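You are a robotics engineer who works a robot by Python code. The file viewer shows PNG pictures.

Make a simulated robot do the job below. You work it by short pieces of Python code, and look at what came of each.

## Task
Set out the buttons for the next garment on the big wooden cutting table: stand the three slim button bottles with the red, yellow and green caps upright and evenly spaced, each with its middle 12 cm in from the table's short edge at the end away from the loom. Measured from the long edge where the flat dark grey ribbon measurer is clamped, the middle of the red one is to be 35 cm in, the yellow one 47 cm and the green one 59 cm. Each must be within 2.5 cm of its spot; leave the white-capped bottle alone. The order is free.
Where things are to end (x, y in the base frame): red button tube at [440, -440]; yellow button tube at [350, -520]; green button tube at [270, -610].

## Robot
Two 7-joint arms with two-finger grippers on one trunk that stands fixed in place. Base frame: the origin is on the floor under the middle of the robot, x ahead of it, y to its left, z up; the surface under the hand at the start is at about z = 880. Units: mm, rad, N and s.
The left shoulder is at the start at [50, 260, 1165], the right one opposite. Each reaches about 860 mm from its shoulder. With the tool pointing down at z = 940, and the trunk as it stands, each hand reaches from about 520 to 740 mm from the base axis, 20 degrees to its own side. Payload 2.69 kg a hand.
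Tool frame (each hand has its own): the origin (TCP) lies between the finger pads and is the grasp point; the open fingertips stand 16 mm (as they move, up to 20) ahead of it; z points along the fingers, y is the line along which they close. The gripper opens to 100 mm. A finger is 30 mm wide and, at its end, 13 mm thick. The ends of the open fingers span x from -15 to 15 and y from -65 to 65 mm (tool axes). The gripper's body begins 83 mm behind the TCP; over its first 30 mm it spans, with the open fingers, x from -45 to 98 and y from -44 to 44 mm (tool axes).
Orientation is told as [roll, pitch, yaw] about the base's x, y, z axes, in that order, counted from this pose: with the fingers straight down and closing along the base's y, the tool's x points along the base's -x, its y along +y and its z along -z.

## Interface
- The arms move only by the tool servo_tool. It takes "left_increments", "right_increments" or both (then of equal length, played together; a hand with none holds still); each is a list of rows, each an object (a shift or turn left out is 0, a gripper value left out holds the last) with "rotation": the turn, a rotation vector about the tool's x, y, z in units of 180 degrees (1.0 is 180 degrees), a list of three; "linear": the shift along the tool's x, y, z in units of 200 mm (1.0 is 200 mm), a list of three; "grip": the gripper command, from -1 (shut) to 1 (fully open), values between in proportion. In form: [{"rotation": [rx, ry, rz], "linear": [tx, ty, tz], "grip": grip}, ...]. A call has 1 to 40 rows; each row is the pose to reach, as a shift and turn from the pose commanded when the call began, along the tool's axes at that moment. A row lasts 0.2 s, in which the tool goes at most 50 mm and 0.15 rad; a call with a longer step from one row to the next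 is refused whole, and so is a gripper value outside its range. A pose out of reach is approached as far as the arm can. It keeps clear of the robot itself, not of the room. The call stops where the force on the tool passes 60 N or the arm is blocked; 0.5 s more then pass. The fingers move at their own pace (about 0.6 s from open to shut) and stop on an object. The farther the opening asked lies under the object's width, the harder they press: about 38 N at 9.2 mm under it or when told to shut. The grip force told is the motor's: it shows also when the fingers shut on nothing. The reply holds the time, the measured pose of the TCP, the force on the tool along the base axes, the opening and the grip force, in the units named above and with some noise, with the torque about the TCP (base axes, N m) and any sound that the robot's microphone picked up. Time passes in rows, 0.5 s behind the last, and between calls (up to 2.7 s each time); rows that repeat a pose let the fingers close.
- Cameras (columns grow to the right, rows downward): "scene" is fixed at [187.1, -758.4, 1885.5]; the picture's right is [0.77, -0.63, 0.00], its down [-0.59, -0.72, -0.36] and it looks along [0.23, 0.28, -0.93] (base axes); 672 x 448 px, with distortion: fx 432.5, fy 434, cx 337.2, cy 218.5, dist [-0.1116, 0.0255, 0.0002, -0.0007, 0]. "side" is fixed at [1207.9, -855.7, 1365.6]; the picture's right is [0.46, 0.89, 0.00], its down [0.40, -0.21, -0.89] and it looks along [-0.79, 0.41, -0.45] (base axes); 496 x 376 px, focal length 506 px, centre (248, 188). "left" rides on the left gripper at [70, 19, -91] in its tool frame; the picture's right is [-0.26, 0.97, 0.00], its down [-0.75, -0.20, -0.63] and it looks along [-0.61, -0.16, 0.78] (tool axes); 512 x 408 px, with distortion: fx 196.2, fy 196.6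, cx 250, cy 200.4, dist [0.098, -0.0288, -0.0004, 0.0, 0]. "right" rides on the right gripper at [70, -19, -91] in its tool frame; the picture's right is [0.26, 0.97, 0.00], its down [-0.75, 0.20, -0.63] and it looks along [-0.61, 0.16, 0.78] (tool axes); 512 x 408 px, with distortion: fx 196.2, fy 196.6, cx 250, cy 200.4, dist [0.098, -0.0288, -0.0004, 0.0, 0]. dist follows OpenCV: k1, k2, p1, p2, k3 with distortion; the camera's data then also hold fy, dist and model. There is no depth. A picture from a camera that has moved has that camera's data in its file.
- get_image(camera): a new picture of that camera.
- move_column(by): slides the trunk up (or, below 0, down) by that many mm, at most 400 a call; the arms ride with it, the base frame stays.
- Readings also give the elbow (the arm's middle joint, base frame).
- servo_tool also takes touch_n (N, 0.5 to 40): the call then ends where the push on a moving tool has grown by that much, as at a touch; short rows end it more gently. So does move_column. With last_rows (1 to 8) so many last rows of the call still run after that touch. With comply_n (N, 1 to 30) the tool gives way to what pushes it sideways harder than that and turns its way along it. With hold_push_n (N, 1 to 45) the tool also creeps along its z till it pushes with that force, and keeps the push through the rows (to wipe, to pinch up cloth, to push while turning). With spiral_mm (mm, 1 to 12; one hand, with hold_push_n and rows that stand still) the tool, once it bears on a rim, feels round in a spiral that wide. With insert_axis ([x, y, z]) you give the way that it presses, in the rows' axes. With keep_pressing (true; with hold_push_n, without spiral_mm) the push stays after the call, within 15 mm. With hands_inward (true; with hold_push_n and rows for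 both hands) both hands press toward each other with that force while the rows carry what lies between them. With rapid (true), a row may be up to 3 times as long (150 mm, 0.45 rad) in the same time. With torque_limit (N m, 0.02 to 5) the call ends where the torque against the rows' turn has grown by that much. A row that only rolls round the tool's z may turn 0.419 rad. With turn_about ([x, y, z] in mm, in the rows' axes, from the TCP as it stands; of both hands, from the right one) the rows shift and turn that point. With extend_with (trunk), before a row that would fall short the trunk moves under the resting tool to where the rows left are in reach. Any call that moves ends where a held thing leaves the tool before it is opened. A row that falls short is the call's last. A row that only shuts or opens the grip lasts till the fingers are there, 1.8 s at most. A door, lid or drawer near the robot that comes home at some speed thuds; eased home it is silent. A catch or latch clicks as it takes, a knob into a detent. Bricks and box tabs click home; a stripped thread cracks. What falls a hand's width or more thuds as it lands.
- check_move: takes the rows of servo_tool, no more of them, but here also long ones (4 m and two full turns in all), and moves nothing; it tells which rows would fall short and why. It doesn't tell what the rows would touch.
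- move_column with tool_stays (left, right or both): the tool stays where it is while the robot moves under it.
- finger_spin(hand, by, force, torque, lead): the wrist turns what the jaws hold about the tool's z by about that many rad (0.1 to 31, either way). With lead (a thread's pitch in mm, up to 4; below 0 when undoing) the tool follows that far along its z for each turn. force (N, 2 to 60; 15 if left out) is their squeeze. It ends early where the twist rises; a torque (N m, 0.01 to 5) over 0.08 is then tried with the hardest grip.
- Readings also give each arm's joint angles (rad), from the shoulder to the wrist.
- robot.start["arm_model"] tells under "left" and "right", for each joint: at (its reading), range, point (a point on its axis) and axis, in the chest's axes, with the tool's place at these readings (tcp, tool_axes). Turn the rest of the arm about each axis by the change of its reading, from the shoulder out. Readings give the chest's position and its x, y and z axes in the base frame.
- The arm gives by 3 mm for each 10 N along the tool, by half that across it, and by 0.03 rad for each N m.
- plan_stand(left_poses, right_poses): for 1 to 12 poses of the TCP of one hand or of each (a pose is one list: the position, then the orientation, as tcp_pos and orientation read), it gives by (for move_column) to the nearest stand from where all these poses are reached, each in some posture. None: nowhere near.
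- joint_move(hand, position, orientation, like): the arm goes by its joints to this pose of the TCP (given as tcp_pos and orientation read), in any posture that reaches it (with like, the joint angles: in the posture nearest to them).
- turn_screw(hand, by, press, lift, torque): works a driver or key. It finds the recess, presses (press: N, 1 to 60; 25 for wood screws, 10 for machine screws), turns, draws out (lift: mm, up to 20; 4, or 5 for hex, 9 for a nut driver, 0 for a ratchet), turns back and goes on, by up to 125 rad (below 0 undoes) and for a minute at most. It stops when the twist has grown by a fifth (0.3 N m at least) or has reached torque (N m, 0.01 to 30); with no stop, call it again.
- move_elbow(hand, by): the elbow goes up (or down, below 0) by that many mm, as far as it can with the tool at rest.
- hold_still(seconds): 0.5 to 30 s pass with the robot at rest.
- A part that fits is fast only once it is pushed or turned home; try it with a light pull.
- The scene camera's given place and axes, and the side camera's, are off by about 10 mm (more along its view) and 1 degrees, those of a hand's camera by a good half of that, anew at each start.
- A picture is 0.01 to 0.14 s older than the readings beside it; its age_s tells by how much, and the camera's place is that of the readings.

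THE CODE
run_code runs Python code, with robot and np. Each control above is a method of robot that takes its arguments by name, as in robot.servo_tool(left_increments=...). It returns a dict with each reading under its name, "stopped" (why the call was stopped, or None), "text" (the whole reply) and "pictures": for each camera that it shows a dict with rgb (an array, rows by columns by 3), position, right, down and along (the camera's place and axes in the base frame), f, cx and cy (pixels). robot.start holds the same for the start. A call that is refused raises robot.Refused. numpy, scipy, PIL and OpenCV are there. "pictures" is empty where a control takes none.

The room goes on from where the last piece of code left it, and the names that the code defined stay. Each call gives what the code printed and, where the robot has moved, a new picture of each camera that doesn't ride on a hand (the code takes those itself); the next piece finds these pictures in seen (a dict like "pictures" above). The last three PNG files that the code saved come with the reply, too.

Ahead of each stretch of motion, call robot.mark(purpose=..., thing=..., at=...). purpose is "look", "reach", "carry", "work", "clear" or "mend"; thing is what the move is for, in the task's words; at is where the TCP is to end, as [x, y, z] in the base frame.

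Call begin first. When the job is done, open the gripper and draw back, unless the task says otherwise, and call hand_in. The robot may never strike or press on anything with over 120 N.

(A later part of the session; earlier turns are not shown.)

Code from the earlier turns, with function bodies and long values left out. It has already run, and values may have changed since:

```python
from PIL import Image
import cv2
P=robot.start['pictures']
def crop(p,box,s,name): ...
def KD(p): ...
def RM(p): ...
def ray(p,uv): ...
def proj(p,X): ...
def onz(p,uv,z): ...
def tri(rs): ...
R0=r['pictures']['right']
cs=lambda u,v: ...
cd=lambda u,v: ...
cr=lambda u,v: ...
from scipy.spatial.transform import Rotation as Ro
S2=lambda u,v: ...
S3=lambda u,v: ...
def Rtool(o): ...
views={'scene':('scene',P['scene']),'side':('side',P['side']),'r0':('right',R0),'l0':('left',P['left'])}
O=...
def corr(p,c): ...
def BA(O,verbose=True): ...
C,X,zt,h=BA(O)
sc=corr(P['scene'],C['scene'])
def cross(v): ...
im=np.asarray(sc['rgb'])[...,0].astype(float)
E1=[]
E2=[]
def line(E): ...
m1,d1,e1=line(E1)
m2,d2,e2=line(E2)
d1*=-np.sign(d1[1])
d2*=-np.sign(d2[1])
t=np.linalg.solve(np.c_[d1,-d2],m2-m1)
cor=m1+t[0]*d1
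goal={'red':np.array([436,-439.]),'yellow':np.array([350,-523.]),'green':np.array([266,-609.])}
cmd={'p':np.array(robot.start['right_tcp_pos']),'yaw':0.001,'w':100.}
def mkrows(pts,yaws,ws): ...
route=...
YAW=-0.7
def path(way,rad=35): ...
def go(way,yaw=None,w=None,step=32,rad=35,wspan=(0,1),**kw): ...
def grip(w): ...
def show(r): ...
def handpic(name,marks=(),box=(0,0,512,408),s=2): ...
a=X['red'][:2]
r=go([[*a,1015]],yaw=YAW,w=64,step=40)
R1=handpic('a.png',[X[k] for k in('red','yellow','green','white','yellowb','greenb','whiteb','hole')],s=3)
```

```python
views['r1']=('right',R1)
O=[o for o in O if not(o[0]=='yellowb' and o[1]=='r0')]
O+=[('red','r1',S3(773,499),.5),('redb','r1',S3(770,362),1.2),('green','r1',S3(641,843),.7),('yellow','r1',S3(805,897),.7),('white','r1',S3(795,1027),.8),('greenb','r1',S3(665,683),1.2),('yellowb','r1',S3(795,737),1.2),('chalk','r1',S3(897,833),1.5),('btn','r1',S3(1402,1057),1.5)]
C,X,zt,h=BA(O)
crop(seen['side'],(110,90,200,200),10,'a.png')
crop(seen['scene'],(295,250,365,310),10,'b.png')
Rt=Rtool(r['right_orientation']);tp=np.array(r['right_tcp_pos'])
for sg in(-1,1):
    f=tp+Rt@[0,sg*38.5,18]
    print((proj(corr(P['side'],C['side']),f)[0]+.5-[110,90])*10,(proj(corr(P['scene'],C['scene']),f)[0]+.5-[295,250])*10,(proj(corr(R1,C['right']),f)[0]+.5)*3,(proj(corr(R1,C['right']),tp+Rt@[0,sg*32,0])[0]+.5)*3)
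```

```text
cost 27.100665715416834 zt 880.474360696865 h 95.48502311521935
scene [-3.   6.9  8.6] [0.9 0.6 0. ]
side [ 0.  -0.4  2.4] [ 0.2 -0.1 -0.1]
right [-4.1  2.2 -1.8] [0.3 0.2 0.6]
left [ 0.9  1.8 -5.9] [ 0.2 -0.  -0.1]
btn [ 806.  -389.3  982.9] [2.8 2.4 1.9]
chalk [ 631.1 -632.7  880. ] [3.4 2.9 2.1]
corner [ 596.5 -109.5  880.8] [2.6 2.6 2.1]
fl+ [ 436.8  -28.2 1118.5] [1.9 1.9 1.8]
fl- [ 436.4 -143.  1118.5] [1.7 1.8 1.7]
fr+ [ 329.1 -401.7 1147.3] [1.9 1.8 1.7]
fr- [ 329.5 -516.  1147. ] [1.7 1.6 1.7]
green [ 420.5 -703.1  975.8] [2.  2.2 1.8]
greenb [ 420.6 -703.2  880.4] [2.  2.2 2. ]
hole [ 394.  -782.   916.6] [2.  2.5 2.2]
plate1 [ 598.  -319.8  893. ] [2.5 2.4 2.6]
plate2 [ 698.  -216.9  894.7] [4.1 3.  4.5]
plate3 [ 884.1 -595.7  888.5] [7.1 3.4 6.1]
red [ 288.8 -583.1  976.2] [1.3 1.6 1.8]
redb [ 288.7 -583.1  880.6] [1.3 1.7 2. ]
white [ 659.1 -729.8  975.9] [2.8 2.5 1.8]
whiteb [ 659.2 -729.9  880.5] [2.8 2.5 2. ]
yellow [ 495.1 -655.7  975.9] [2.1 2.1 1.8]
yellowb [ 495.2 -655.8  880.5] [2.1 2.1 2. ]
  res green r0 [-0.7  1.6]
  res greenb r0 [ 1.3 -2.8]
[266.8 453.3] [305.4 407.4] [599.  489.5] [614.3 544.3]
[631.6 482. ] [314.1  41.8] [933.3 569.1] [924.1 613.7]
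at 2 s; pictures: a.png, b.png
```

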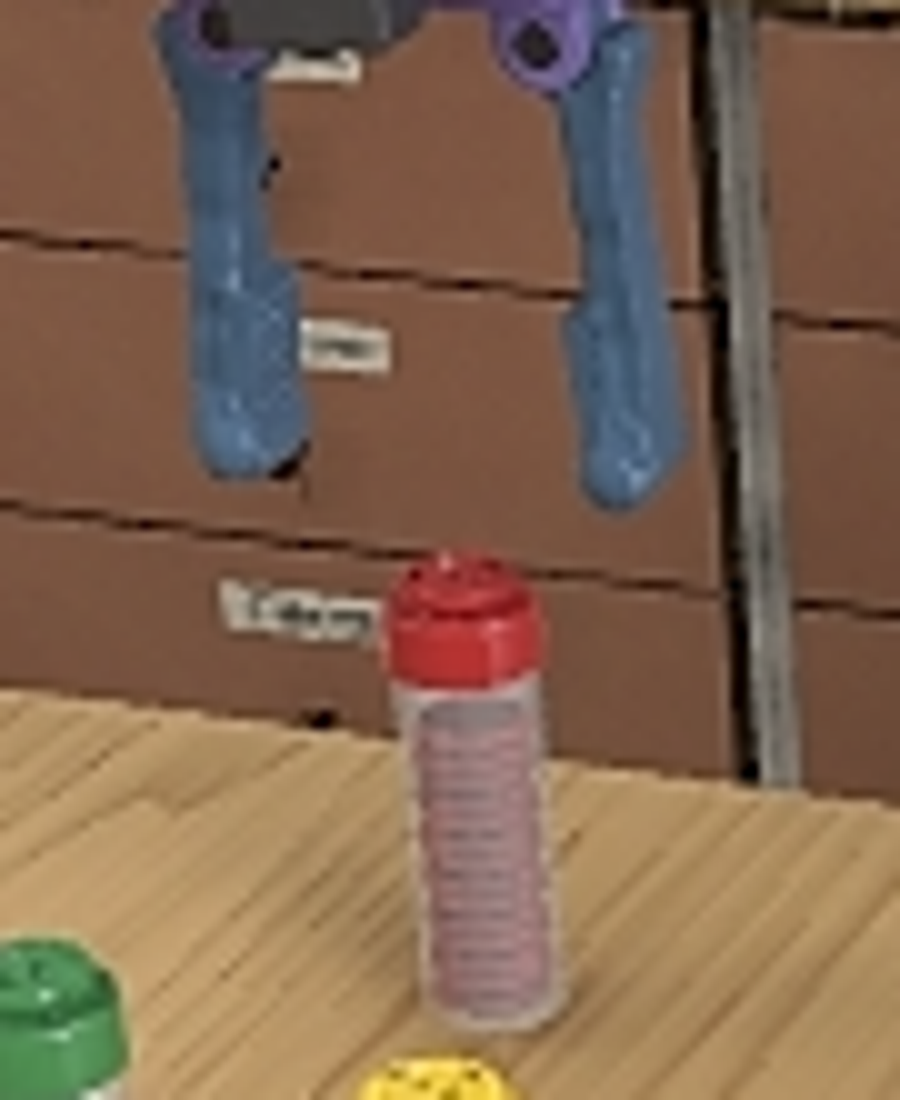

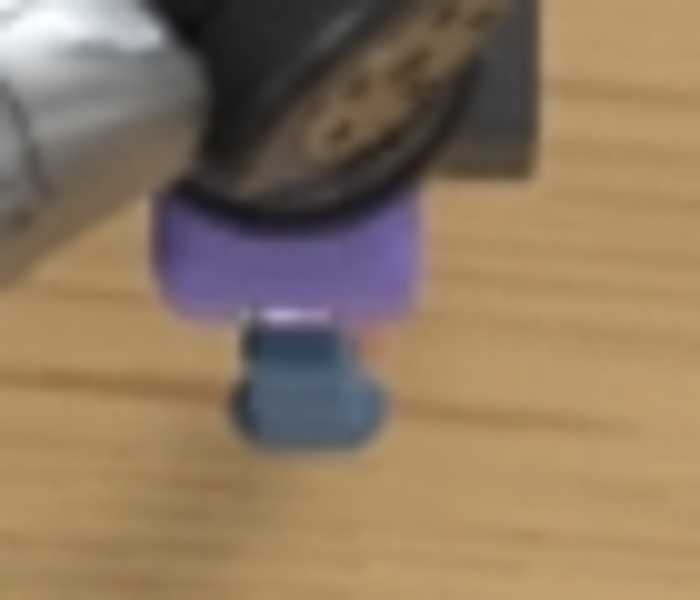

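```python
ZG=936; off=np.array([1.5,.5])
goal={'red':np.array([436,-440.]),'yellow':np.array([350,-524.]),'green':np.array([266,-610.])}
a=X['red'][:2]+off
r=go([[*a,ZG]],step=30)
r=grip(24)
p=handpic('a.png')
```

```text
{'stopped': None, 'time_s': 3.4, 'right_tcp_pos': [290.7, -585.3, 937.2], 'right_orientation': [0.002, -0.005, -0.697], 'right_ft_force': [0.4, 0.3, 0.4], 'right_moment': [0.0, 0.0, 0.02], 'right_gripper_width': 64.1, 'right_gripper_force': 0.1, 'right_joint angles': [0.644, 1.96, -0.997, 1.923, -1.372, 1.176, -2.421], 'right_elbow': [-5.5, -570.4, 1262.2], "right joints allow a turn about the tool's z of": [6.109, -0.524], 'trunk travel left (down, up)': [-223.0, 99.0], 'chest position': [-1.1, 0.4, 1166.4]}
{'stopped': None, 'time_s': 4.2, 'right_tcp_pos': [290.7, -585.4, 937.2], 'right_orientation': [0.002, -0.005, -0.697], 'right_ft_force': [-0.2, 0.4, -0.1], 'right_mean force': [-0.19, 0.07, 0.04], 'right_moment': [-0.01, -0.02, 0.02], 'right_gripper_width': 29.1, 'right_gripper_force': 14.8, 'right_joint angles': [0.644, 1.96, -0.997, 1.923, -1.374, 1.176, -2.421], 'right_elbow': [-5.5, -570.4, 1262.2], "right joints allow a turn about the tool's z of": [6.109, -0.524], 'trunk travel left (down, up)': [-223.0, 99.0], 'chest position': [-1.1, 0.4, 1166.4]}
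at 4 s; pictures: scene, side, a.png
```

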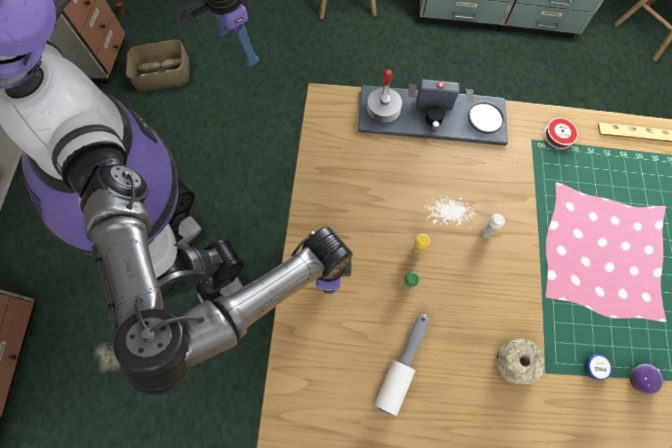

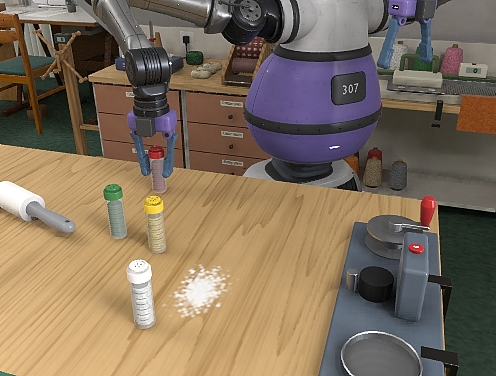

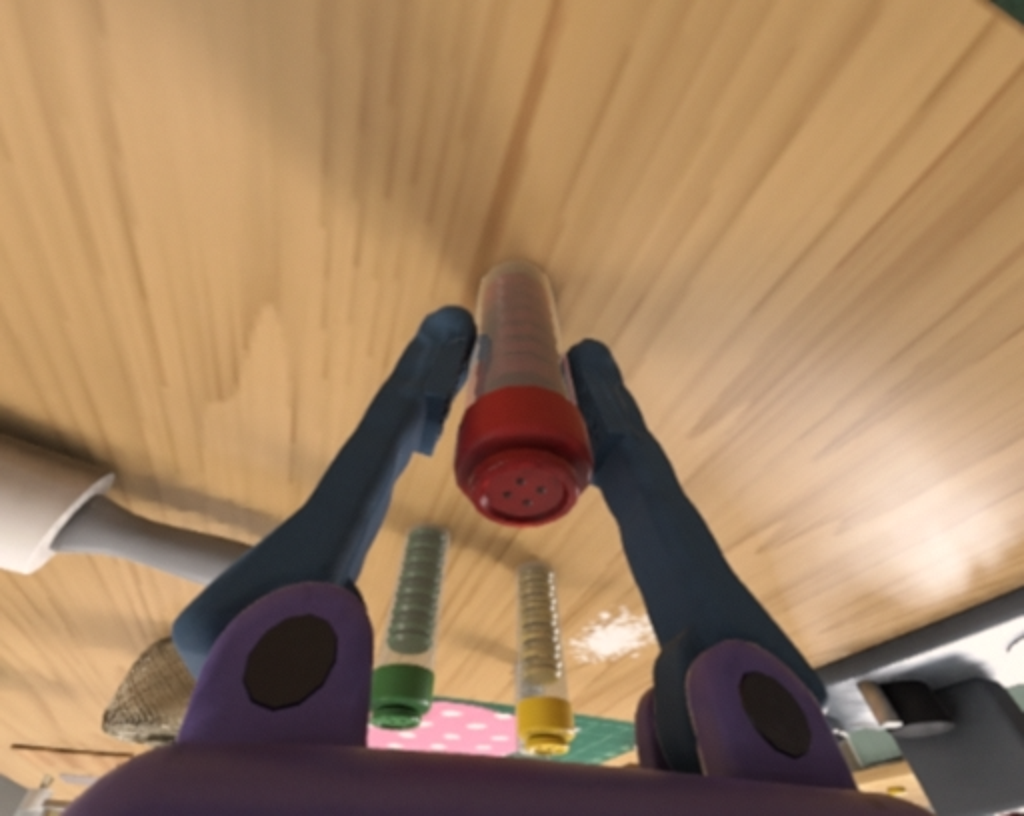

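```python
Rg=p
Rt=Rtool(r['right_orientation']);tp=np.array(r['right_tcp_pos'])
top=onz(corr(p,C['right']),S2(524,492),976); rel=Rt.T@(top-tp); print(top,rel)
if abs(rel[0])<6:
    b=goal['red']
    robot.mark(purpose='carry',thing='red button bottle',at=[float(b[0]),float(b[1]),ZG])
    r=go([[*a,ZG+45],[*b,ZG+45],[*b,ZG+6]],w=21,step=36)
    p=handpic('a.png'); crop(seen['side'],(180,110,320,240),6,'b.png') if False else None
```

```text
[ 290.6 -583.3  976. ] [  1.2   1.6 -38.8]
{'stopped': None, 'time_s': 7.0, 'right_tcp_pos': [434.9, -440.2, 943.1], 'right_orientation': [0.002, -0.001, -0.701], 'right_ft_force': [1.0, 0.0, -0.4], 'right_moment': [-0.01, 0.01, -0.01], 'right_gripper_width': 29.1, 'right_gripper_force': 21.9, 'right_joint angles': [0.71, 1.201, -0.576, 1.84, -1.801, 1.801, -1.976], 'right_elbow': [148.9, -562.7, 1079.9], "right joints allow a turn about the tool's z of": [5.061, -1.047], 'trunk travel left (down, up)': [-223.0, 99.0], 'chest position': [-1.1, 0.3, 1166.4]}
at 7 s; pictures: scene, side, a.png
```

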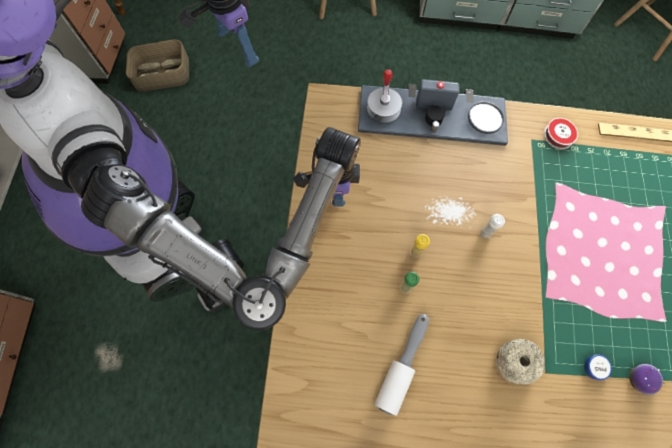

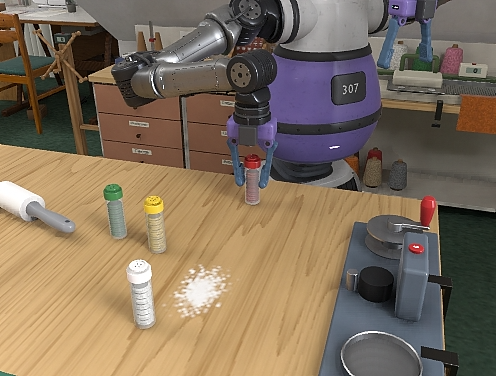

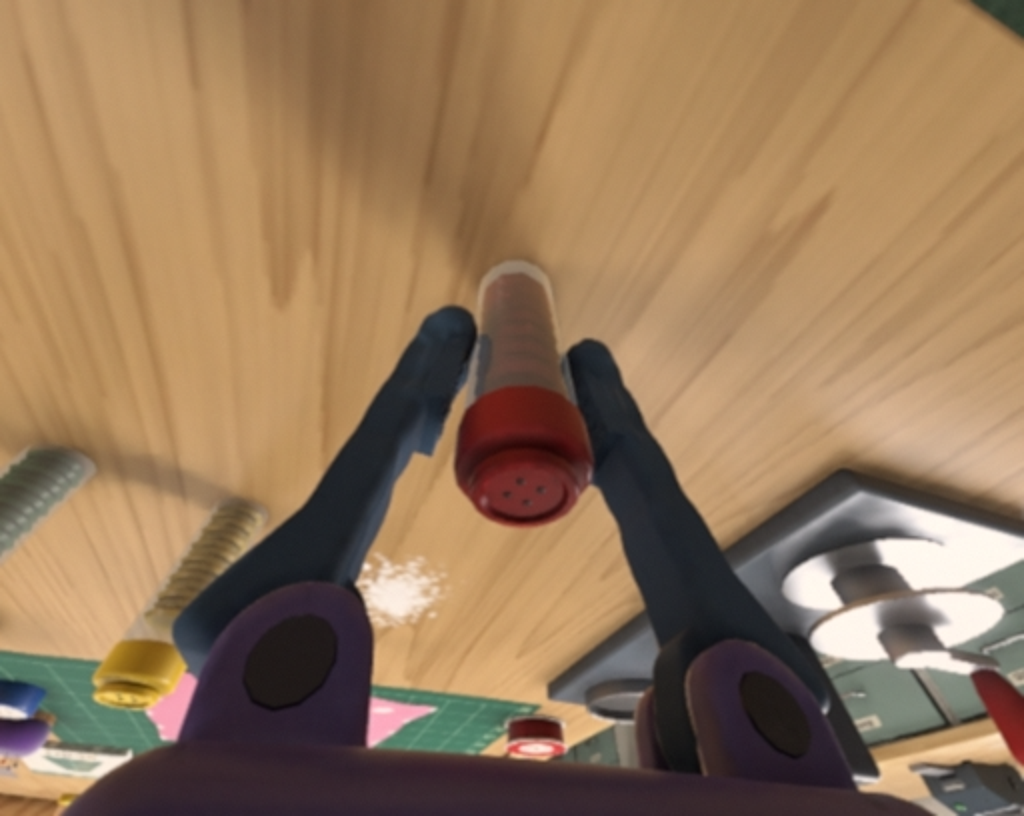

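```python
def setdown():
    p0=cmd['p'].copy(); pts=[p0-[0,0,d] for d in (2.5,4.5,6,7,7.7)]
    r=robot.servo_tool(right_increments=mkrows(pts,[cmd['yaw']]*5,[cmd['w']]*5),touch_n=2.5)
    cmd['p']=np.array(r['right_tcp_pos']) if r['stopped'] else pts[-1]; show(r); return r
r=setdown()
if r['stopped'] or r['right_ft_force'][2]>1:
    robot.mark(purpose='clear',thing='red button bottle',at=[float(b[0]),float(b[1]),1025])
    r=grip(62)
p=handpic('a.png')
```

```text
{'stopped': "stopped in row 5 (right hand): the force on the tool changed by as much as was asked; the commanded pose now lies on the row's line, as far along as the tool got", 'time_s': 8.6, 'right_tcp_pos': [435.8, -440.5, 937.1], 'right_orientation': [0.002, -0.001, -0.701], 'right_ft_force': [0.2, -0.4, 0.3], 'right_moment': [0.0, -0.01, 0.0], 'right_gripper_width': 29.1, 'right_gripper_force': 22.3, 'right_joint angles': [0.7, 1.201, -0.581, 1.838, -1.806, 1.785, -1.977], 'right_elbow': [146.2, -564.6, 1077.5], "right joints allow a turn about the tool's z of": [5.061, -1.047], 'trunk travel left (down, up)': [-224.0, 99.0], 'chest position': [-1.1, 0.4, 1166.4], 'stopped in row 5 (right hand)': "the force on the tool changed by as much as was asked; the commanded pose now lies on the row's line, as far along as the tool got"}
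{'stopped': None, 'time_s': 9.3, 'right_tcp_pos': [435.9, -440.5, 937.0], 'right_orientation': [0.002, -0.001, -0.701], 'right_ft_force': [-0.1, -0.2, 0.3], 'right_mean force': [-0.19, 0.26, -0.14], 'right_moment': [0.03, 0.04, 0.01], 'right_gripper_width': 61.6, 'right_gripper_force': 0.1, 'right_joint angles': [0.7, 1.201, -0.581, 1.838, -1.806, 1.785, -1.977], 'right_elbow': [146.2, -564.6, 1077.5], "right joints allow a turn about the tool's z of": [5.061, -1.047], 'trunk travel left (down, up)': [-224.0, 99.0], 'chest position': [-1.1, 0.4, 1166.4]}
at 9 s; pictures: scene, side, a.png
```

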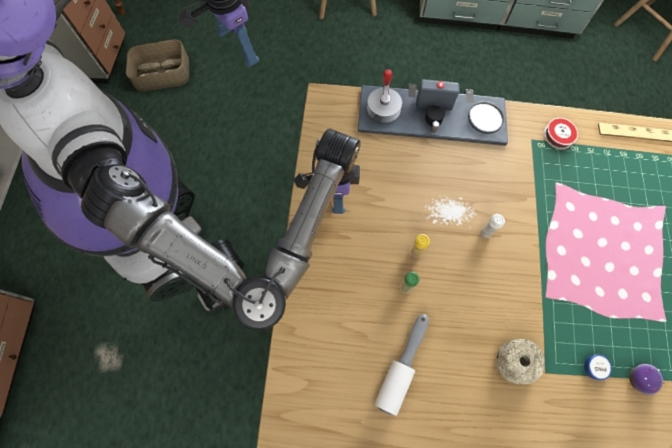

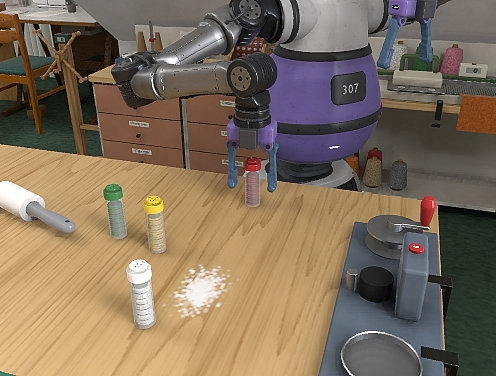

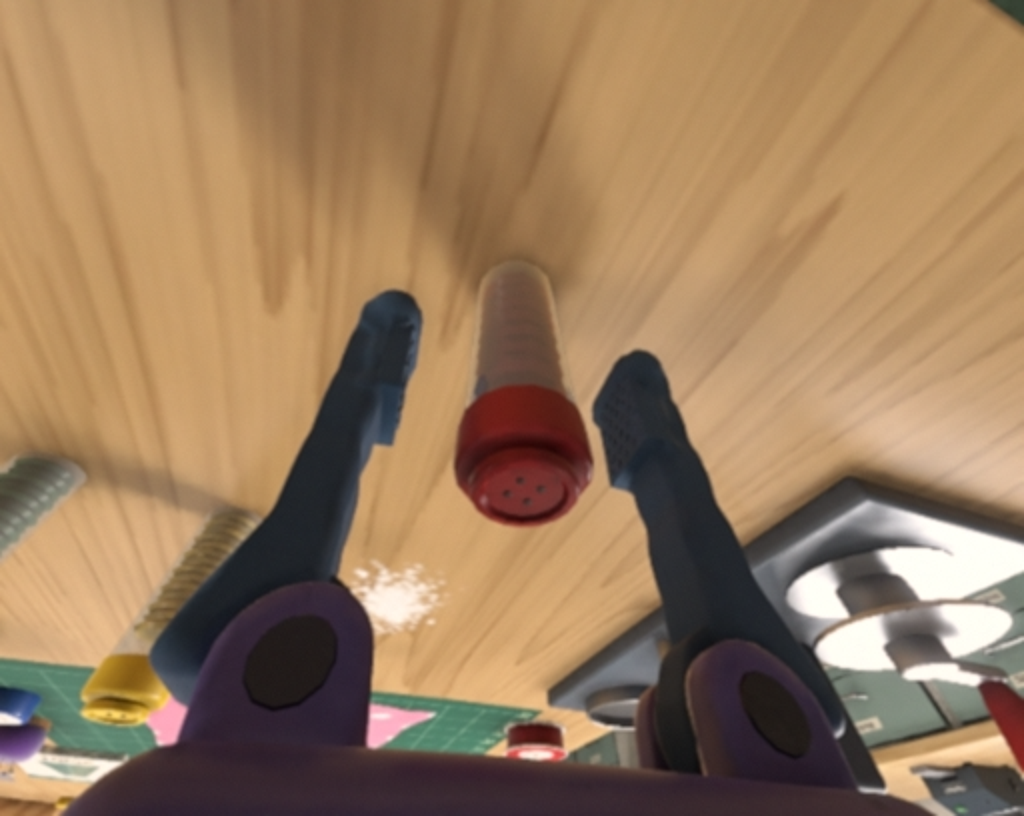

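```python
a=X['yellow'][:2].copy()
robot.mark(purpose='reach',thing='yellow button bottle',at=[float(a[0]),float(a[1]),ZG])
r=go([[*cmd['p'][:2],1042],[*a,1042],[*a,1012]],step=42)
R2=handpic('a.png',[X[k] for k in('yellow','green','white','yellowb','greenb','whiteb','hole')],s=3)
```

```text
{'stopped': None, 'time_s': 12.3, 'right_tcp_pos': [494.4, -656.0, 1012.8], 'right_orientation': [0.002, -0.001, -0.701], 'right_ft_force': [0.1, -0.6, -0.1], 'right_moment': [0.02, 0.0, 0.04], 'right_gripper_width': 61.6, 'right_gripper_force': 0.0, 'right_joint angles': [1.288, 1.127, -0.867, 0.939, -1.943, 1.85, -2.724], 'right_elbow': [203.9, -553.2, 1135.8], "right joints allow a turn about the tool's z of": [5.76, -0.175], 'trunk travel left (down, up)': [-224.0, 99.0], 'chest position': [-1.1, 0.4, 1166.9]}
at 12 s; pictures: scene, side, a.png
```

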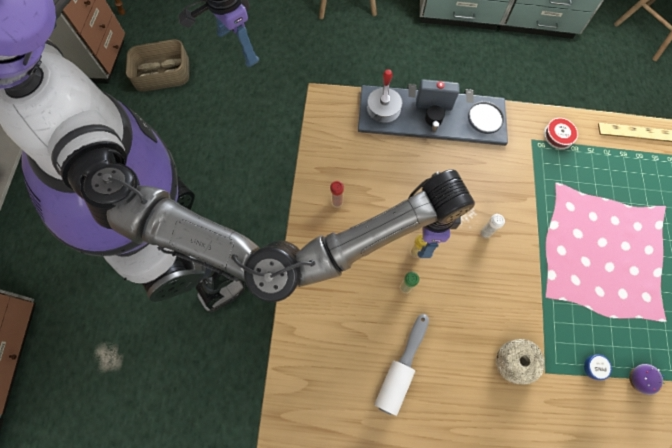

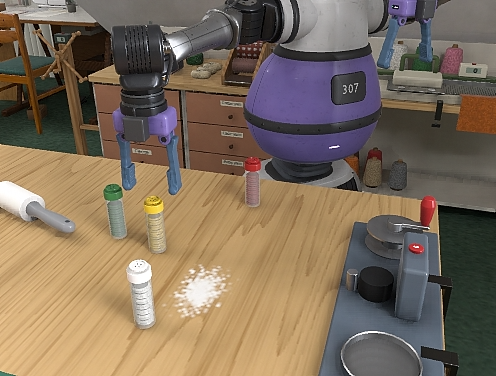

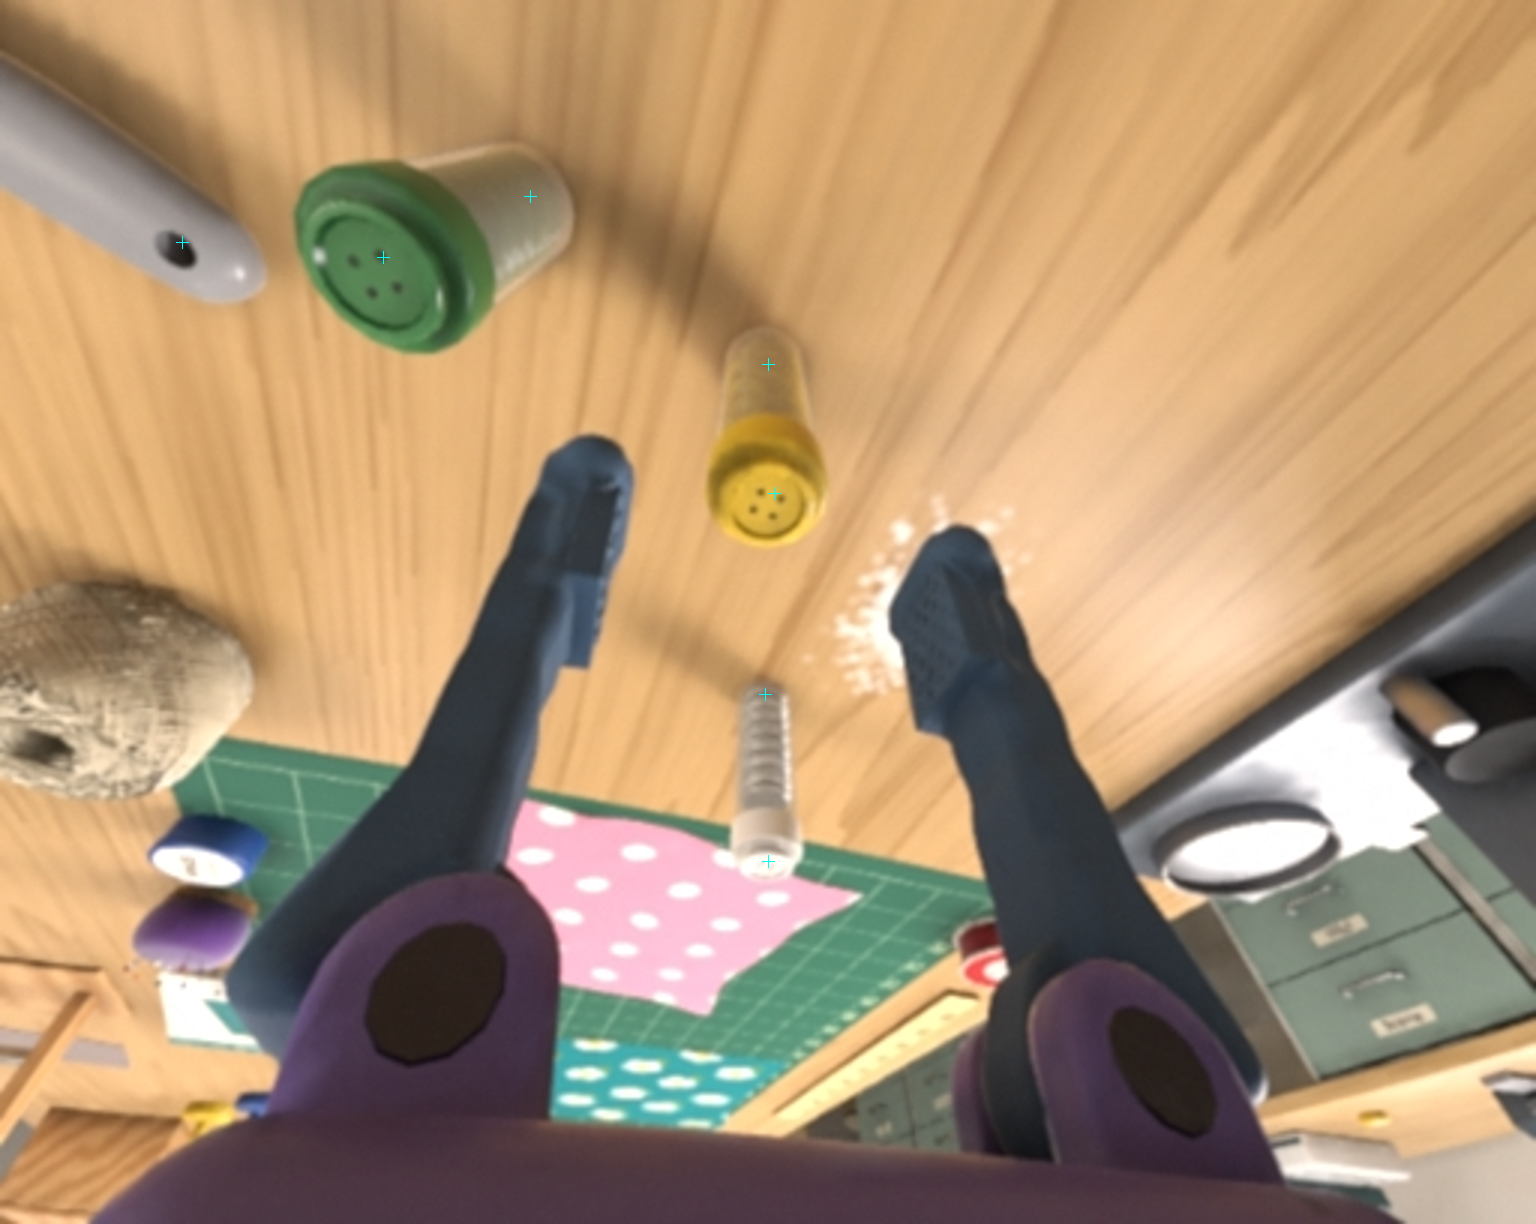

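```python
views['r2']=('right',R2)
O+=[('yellow','r2',S3(767,504),.5),('green','r2',S3(376,274),.7),('hole','r2',S3(176,249),.6),('white','r2',S3(766,866),.7),('yellowb','r2',S3(764,364),1.2),('greenb','r2',S3(523,200),1.2),('whiteb','r2',S3(765,697),1.2)]
C,X,zt,h=BA(O,False); print(X['yellow'],X['green'],zt,h)
a=X['yellow'][:2]+[.5,.3]
assert np.linalg.norm(a-cmd['p'][:2])<6
ck=robot.check_move(right_increments=mkrows([[*a,ZG]],[YAW],[62]))['text']; print(ck)
assert 'every row' in ck
r=go([[*a,ZG]],step=30)
r=grip(21)
p=handpic('a.png')
```

```text
[ 495.6 -658.1  975.4] [ 420.5 -705.4  975.2] 879.4247560715944 95.99899679960339
every row is in reach
{'stopped': None, 'time_s': 13.5, 'right_tcp_pos': [495.4, -656.8, 935.9], 'right_orientation': [0.002, -0.001, -0.701], 'right_ft_force': [0.3, 0.2, -0.6], 'right_moment': [0.03, 0.01, -0.02], 'right_gripper_width': 61.6, 'right_gripper_force': 0.0, 'right_joint angles': [1.119, 1.134, -0.88, 0.944, -1.883, 1.681, -2.714], 'right_elbow': [193.7, -554.4, 1108.4], "right joints allow a turn about the tool's z of": [5.76, -0.175], 'trunk travel left (down, up)': [-224.0, 99.0], 'chest position': [-1.1, 0.4, 1166.9]}
{'stopped': None, 'time_s': 14.7, 'right_tcp_pos': [495.6, -656.8, 936.0], 'right_orientation': [0.002, -0.001, -0.701], 'right_ft_force': [0.3, 0.9, 0.2], 'right_mean force': [0.2, 0.14, 0.05], 'right_moment': [0.02, -0.03, -0.03], 'right_gripper_width': 29.6, 'right_gripper_force': 27.0, 'right_joint angles': [1.119, 1.134, -0.88, 0.944, -1.883, 1.679, -2.716], 'right_elbow': [190.4, -555.4, 1109.8], "right joints allow a turn about the tool's z of": [5.76, -0.175], 'trunk travel left (down, up)': [-224.0, 99.0], 'chest position': [-1.1, 0.4, 1166.9]}
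at 15 s; pictures: scene, side, a.png
```

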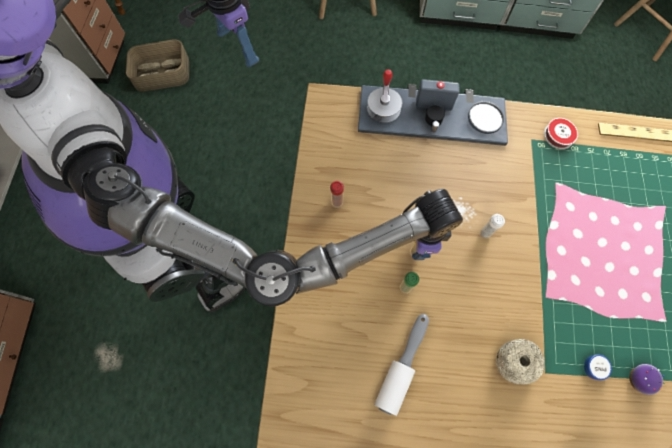

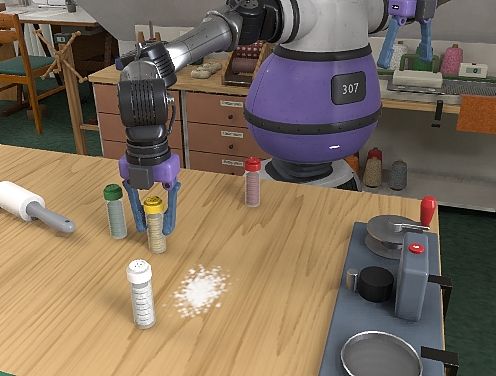

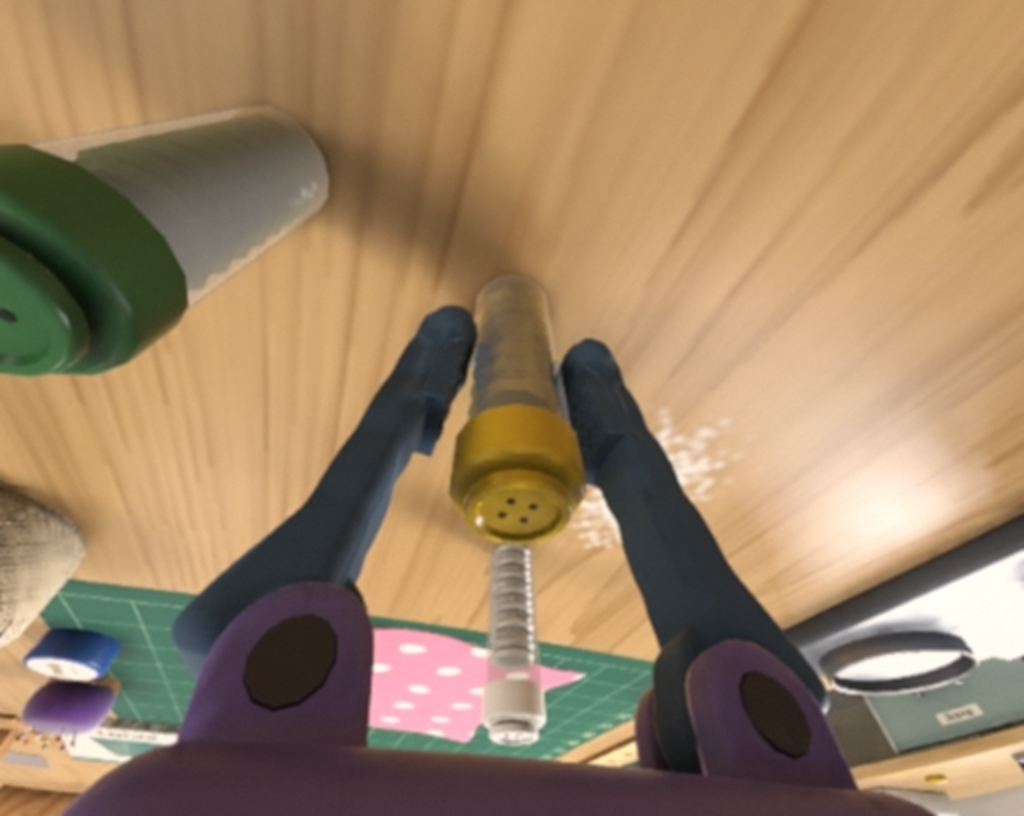

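```python
b=goal['yellow']+[-1,1.5]
robot.mark(purpose='carry',thing='yellow button bottle',at=[float(b[0]),float(b[1]),ZG])
r=go([[*a,ZG+50],[*b,ZG+50],[*b,ZG+5]],step=36)
assert not r['stopped']
r=setdown()
p=handpic('a.png')
```

```text
{'stopped': None, 'time_s': 17.6, 'right_tcp_pos': [348.4, -522.2, 939.4], 'right_orientation': [0.001, -0.001, -0.701], 'right_ft_force': [0.6, 0.1, 0.7], 'right_moment': [-0.04, 0.03, 0.01], 'right_gripper_width': 29.6, 'right_gripper_force': 26.8, 'right_joint angles': [0.831, 1.7, -0.962, 1.953, -1.536, 1.421, -2.162], 'right_elbow': [38.6, -590.0, 1192.4], "right joints allow a turn about the tool's z of": [5.061, -0.698], 'trunk travel left (down, up)': [-224.0, 99.0], 'chest position': [-1.1, 0.4, 1166.9]}
{'stopped': "stopped in row 5 (right hand): the force on the tool changed by as much as was asked; the commanded pose now lies on the row's line, as far along as the tool got", 'time_s': 19.0, 'right_tcp_pos': [347.6, -521.8, 934.4], 'right_orientation': [0.002, -0.001, -0.701], 'right_ft_force': [-0.1, 0.4, 0.3], 'right_moment': [0.0, -0.01, 0.01], 'right_gripper_width': 29.6, 'right_gripper_force': 26.4, 'right_joint angles': [0.822, 1.698, -0.97, 1.955, -1.543, 1.403, -2.161], 'right_elbow': [39.7, -591.2, 1190.9], "right joints allow a turn about the tool's z of": [5.061, -0.698], 'trunk travel left (down, up)': [-224.0, 98.0], 'chest position': [-1.1, 0.4, 1166.9], 'stopped in row 5 (right hand)': "the force on the tool changed by as much as was asked; the commanded pose now lies on the row's line, as far along as the tool got"}
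at 19 s; pictures: scene, side, a.png
```

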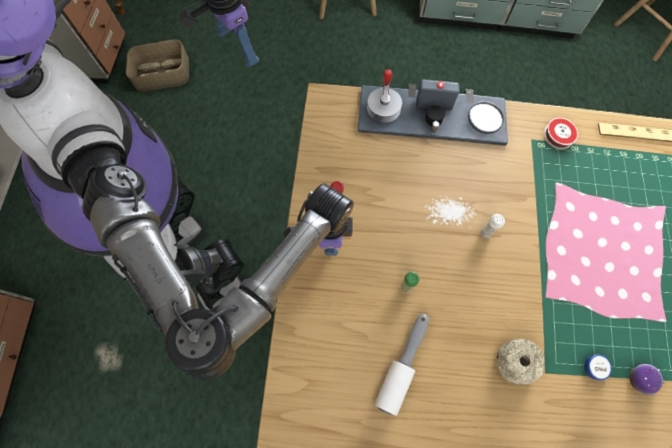

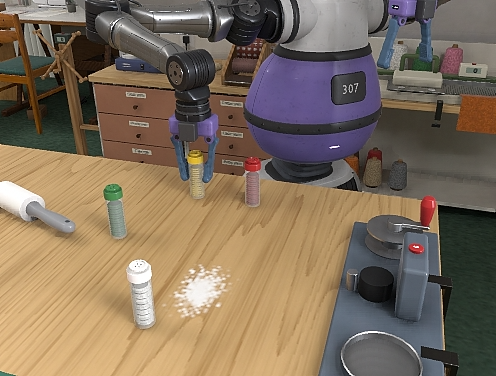

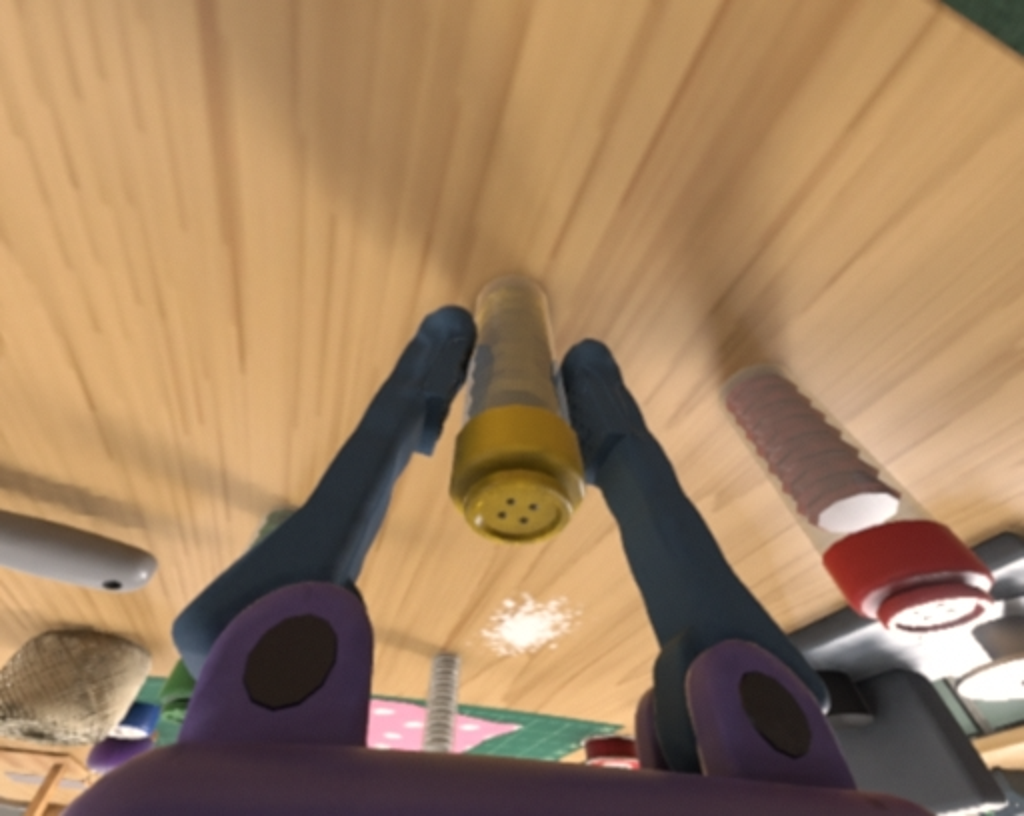

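```python
a=X['green'][:2]+[1,-.5]; YAW=-.85
ck=robot.check_move(right_increments=mkrows([[*cmd['p'][:2],1042],[*a,1042],[*a,ZG],[*a,ZG+50],[*goal['green'],ZG+50],[*goal['green'],ZG]],[YAW]*6,[62]*6))['text']; print(ck)
assert 'every row' in ck
robot.mark(purpose='clear',thing='yellow button bottle',at=[float(b[0]),float(b[1]),1025])
r=grip(64)
robot.mark(purpose='reach',thing='green button bottle',at=[float(a[0]),float(a[1]),ZG])
r=go([[*cmd['p'][:2],1050],[*a,1050],[*a,ZG]],yaw=YAW,step=36)
p=handpic('a.png',[X['green'],X['greenb']])
```

```text
every row is in reach
{'stopped': None, 'time_s': 19.5, 'right_tcp_pos': [348.1, -522.0, 934.6], 'right_orientation': [0.002, -0.001, -0.701], 'right_ft_force': [0.6, 0.5, -0.4], 'right_mean force': [-0.31, 0.11, 0.21], 'right_moment': [0.01, -0.01, 0.0], 'right_gripper_width': 63.9, 'right_gripper_force': 0.1, 'right_joint angles': [0.822, 1.696, -0.969, 1.95, -1.543, 1.405, -2.162], 'right_elbow': [39.7, -591.2, 1190.9], "right joints allow a turn about the tool's z of": [5.061, -0.698], 'trunk travel left (down, up)': [-224.0, 98.0], 'chest position': [-1.1, 0.4, 1166.9]}
{'stopped': None, 'time_s': 23.2, 'right_tcp_pos': [422.8, -704.5, 936.7], 'right_orientation': [-0.003, 0.003, -0.844], 'right_ft_force': [-0.1, 0.6, 0.3], 'right_moment': [0.01, -0.02, -0.01], 'right_gripper_width': 63.9, 'right_gripper_force': 0.1, 'right_joint angles': [0.867, 1.325, -0.689, 1.056, -1.806, 1.662, -2.648], 'right_elbow': [130.2, -576.8, 1116.3], "right joints allow a turn about the tool's z of": [5.585, -0.349], 'trunk travel left (down, up)': [-224.0, 98.0], 'chest position': [-1.1, 0.4, 1166.9]}
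at 23 s; pictures: scene, side, a.png
```

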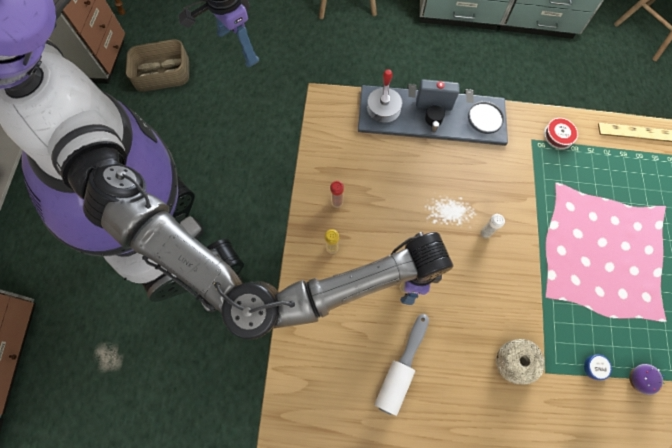

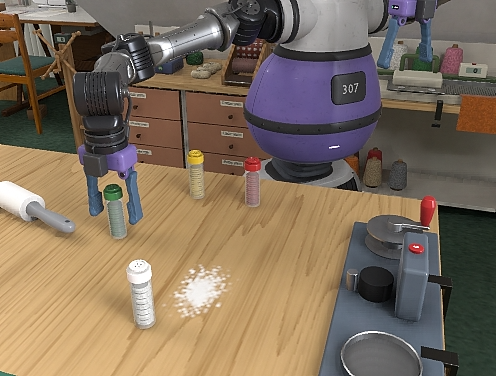

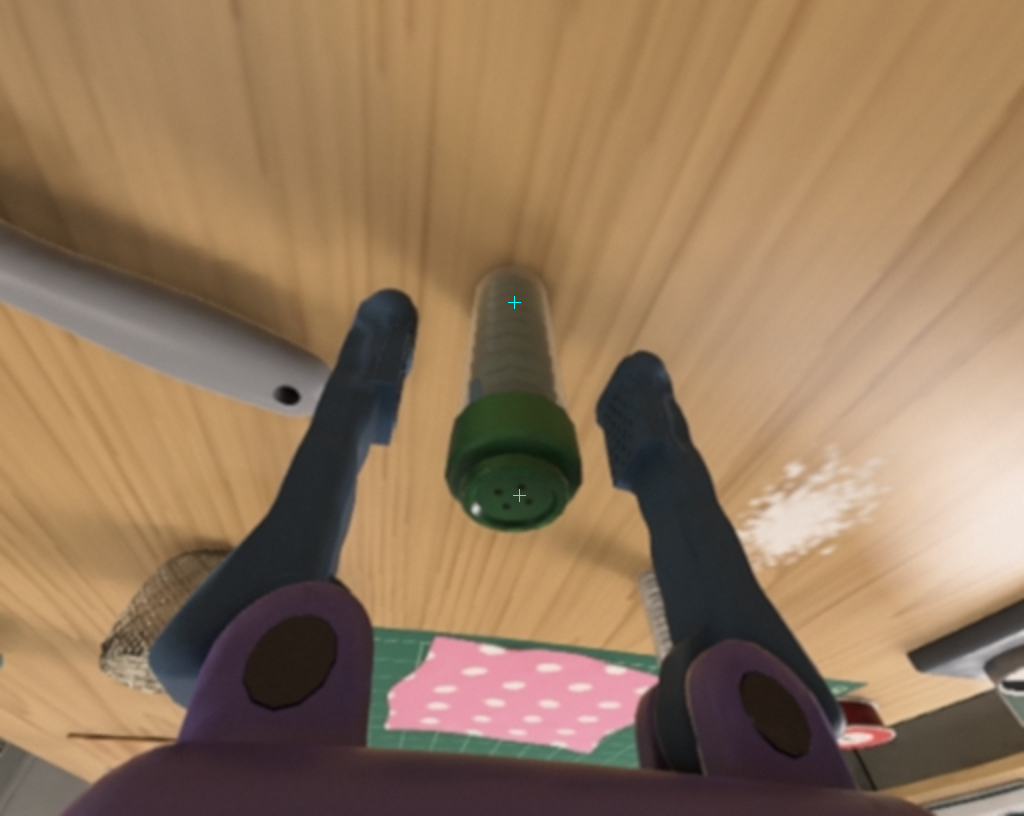

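```python
r=grip(21)
assert 27<r['right_gripper_width']<33
b=goal['green']+[.5,1]
robot.mark(purpose='carry',thing='green button bottle',at=[float(b[0]),float(b[1]),ZG])
r=go([[*a,ZG+48],[*b,ZG+48],[*b,ZG+4.5]],step=36)
assert not r['stopped']
r=setdown()
p=handpic('a.png')
```

```text
{'stopped': None, 'time_s': 24.2, 'right_tcp_pos': [422.8, -704.4, 936.7], 'right_orientation': [-0.004, 0.002, -0.857], 'right_ft_force': [0.5, -0.6, -0.8], 'right_mean force': [-0.3, -0.08, 0.2], 'right_moment': [0.0, 0.01, 0.0], 'right_gripper_width': 29.6, 'right_gripper_force': 26.8, 'right_joint angles': [0.867, 1.325, -0.689, 1.056, -1.806, 1.662, -2.639], 'right_elbow': [130.2, -576.8, 1116.3], "right joints allow a turn about the tool's z of": [5.585, -0.349], 'trunk travel left (down, up)': [-224.0, 98.0], 'chest position': [-1.1, 0.4, 1166.9]}
{'stopped': None, 'time_s': 26.7, 'right_tcp_pos': [264.6, -606.1, 940.9], 'right_orientation': [0.003, 0.002, -0.854], 'right_ft_force': [-0.3, 1.4, -0.9], 'right_moment': [-0.03, 0.04, -0.01], 'right_gripper_width': 29.6, 'right_gripper_force': 27.1, 'right_joint angles': [0.766, 2.016, -1.131, 1.911, -1.356, 1.18, -2.36], 'right_elbow': [-31.1, -565.3, 1263.1], "right joints allow a turn about the tool's z of": [6.283, -0.524], 'trunk travel left (down, up)': [-224.0, 98.0], 'chest position': [-1.1, 0.5, 1167.4]}
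{'stopped': "stopped in row 4 (right hand): the force on the tool changed by as much as was asked; the commanded pose now lies on the row's line, as far along as the tool got", 'time_s': 28.0, 'right_tcp_pos': [266.7, -606.9, 937.1], 'right_orientation': [0.003, 0.002, -0.854], 'right_ft_force': [0.0, -0.5, 0.9], 'right_moment': [-0.02, -0.03, 0.0], 'right_gripper_width': 29.6, 'right_gripper_force': 26.8, 'right_joint angles': [0.761, 2.005, -1.136, 1.902, -1.363, 1.171, -2.36], 'right_elbow': [-26.2, -566.6, 1262.4], "right joints allow a turn about the tool's z of": [6.283, -0.524], 'trunk travel left (down, up)': [-225.0, 98.0], 'chest position': [-1.1, 0.6, 1167.4], 'stopped in row 4 (right hand)': "the force on the tool changed by as much as was asked; the commanded pose now lies on the row's line, as far along as the tool got"}
at 28 s; pictures: scene, side, a.png
```

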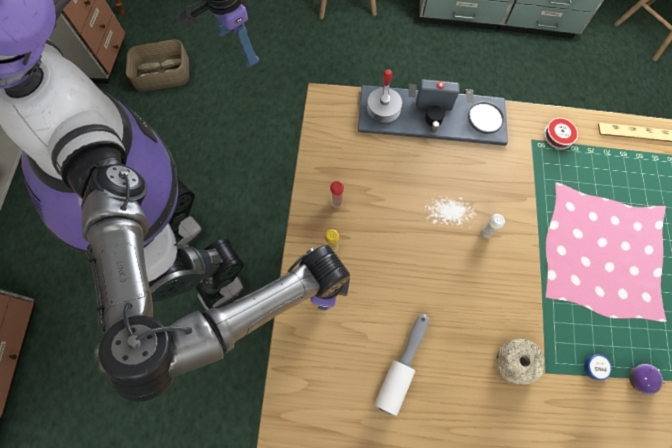

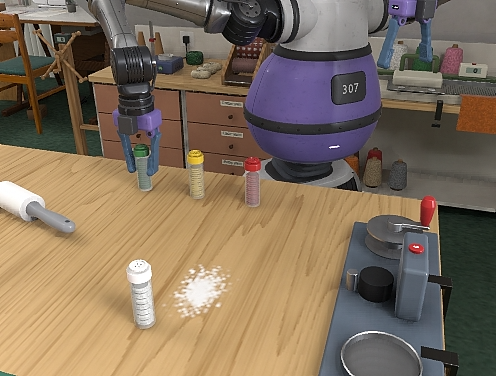

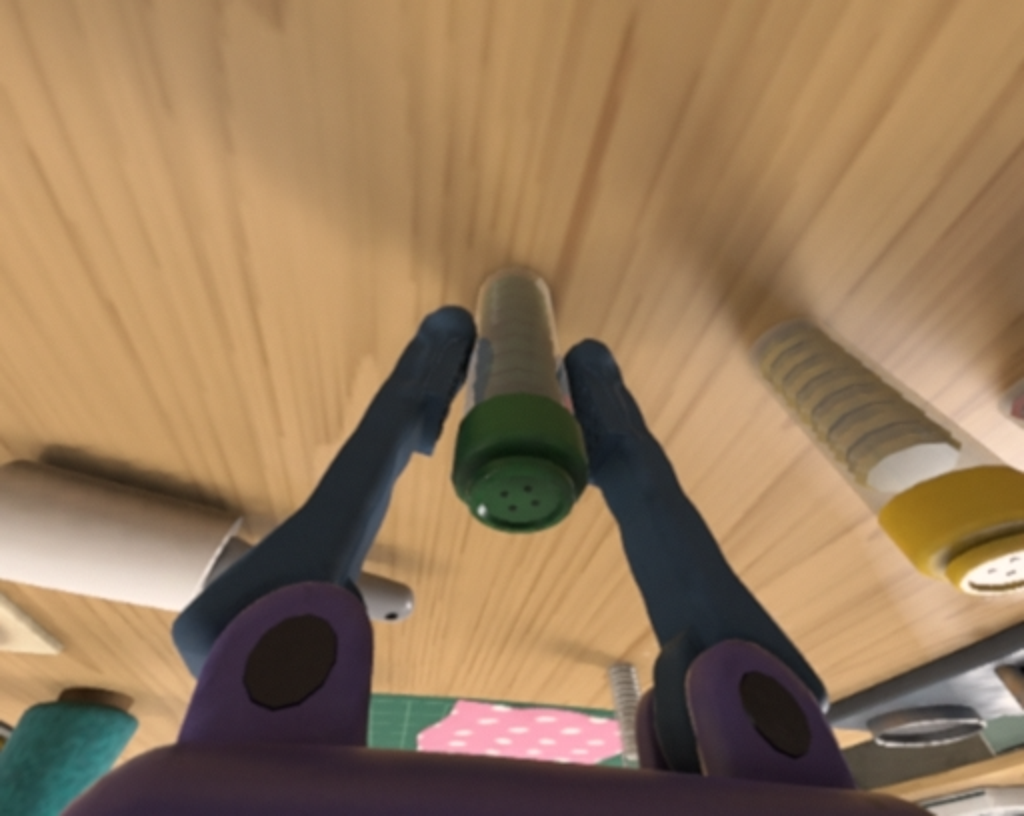

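```python
e=[*cmd['p'][:2],1100]
ck=robot.check_move(right_increments=mkrows([e],[YAW],[64]))['text']; print(ck)
assert 'every row' in ck
robot.mark(purpose='clear',thing='green button bottle',at=[float(v) for v in e])
r=grip(64)
r=go([e],w=100,wspan=(.5,1),step=40)
R3=handpic('a.png',[[*goal[k],975.5] for k in goal],s=3)
sp=robot.get_image(camera='side')['pictures']['side']; crop(sp,(120,130,280,220),8,'b.png')
```

```text
every row is in reach
{'stopped': None, 'time_s': 28.8, 'right_tcp_pos': [266.7, -606.9, 937.1], 'right_orientation': [0.003, 0.002, -0.854], 'right_ft_force': [-0.2, 0.6, 0.4], 'right_mean force': [-0.01, -0.21, 0.1], 'right_moment': [0.0, 0.0, 0.03], 'right_gripper_width': 64.1, 'right_gripper_force': 0.0, 'right_joint angles': [0.761, 2.005, -1.136, 1.902, -1.363, 1.171, -2.36], 'right_elbow': [-26.2, -566.6, 1262.4], "right joints allow a turn about the tool's z of": [6.283, -0.524], 'trunk travel left (down, up)': [-225.0, 98.0], 'chest position': [-1.1, 0.5, 1167.4]}
{'stopped': None, 'time_s': 30.7, 'right_tcp_pos': [267.1, -608.4, 1098.8], 'right_orientation': [0.003, 0.0, -0.854], 'right_ft_force': [-0.5, 0.2, 0.0], 'right_moment': [-0.05, 0.0, 0.01], 'right_gripper_width': 100.0, 'right_gripper_force': 0.0, 'right_joint angles': [0.782, 2.1, -0.731, 1.812, -1.185, 1.595, -2.409], 'right_elbow': [-48.6, -552.8, 1287.0], "right joints allow a turn about the tool's z of": [5.76, -0.524], 'trunk travel left (down, up)': [-225.0, 98.0], 'chest position': [-1.1, 0.5, 1167.4]}
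at 31 s; pictures: scene, side, a.png, b.png
```

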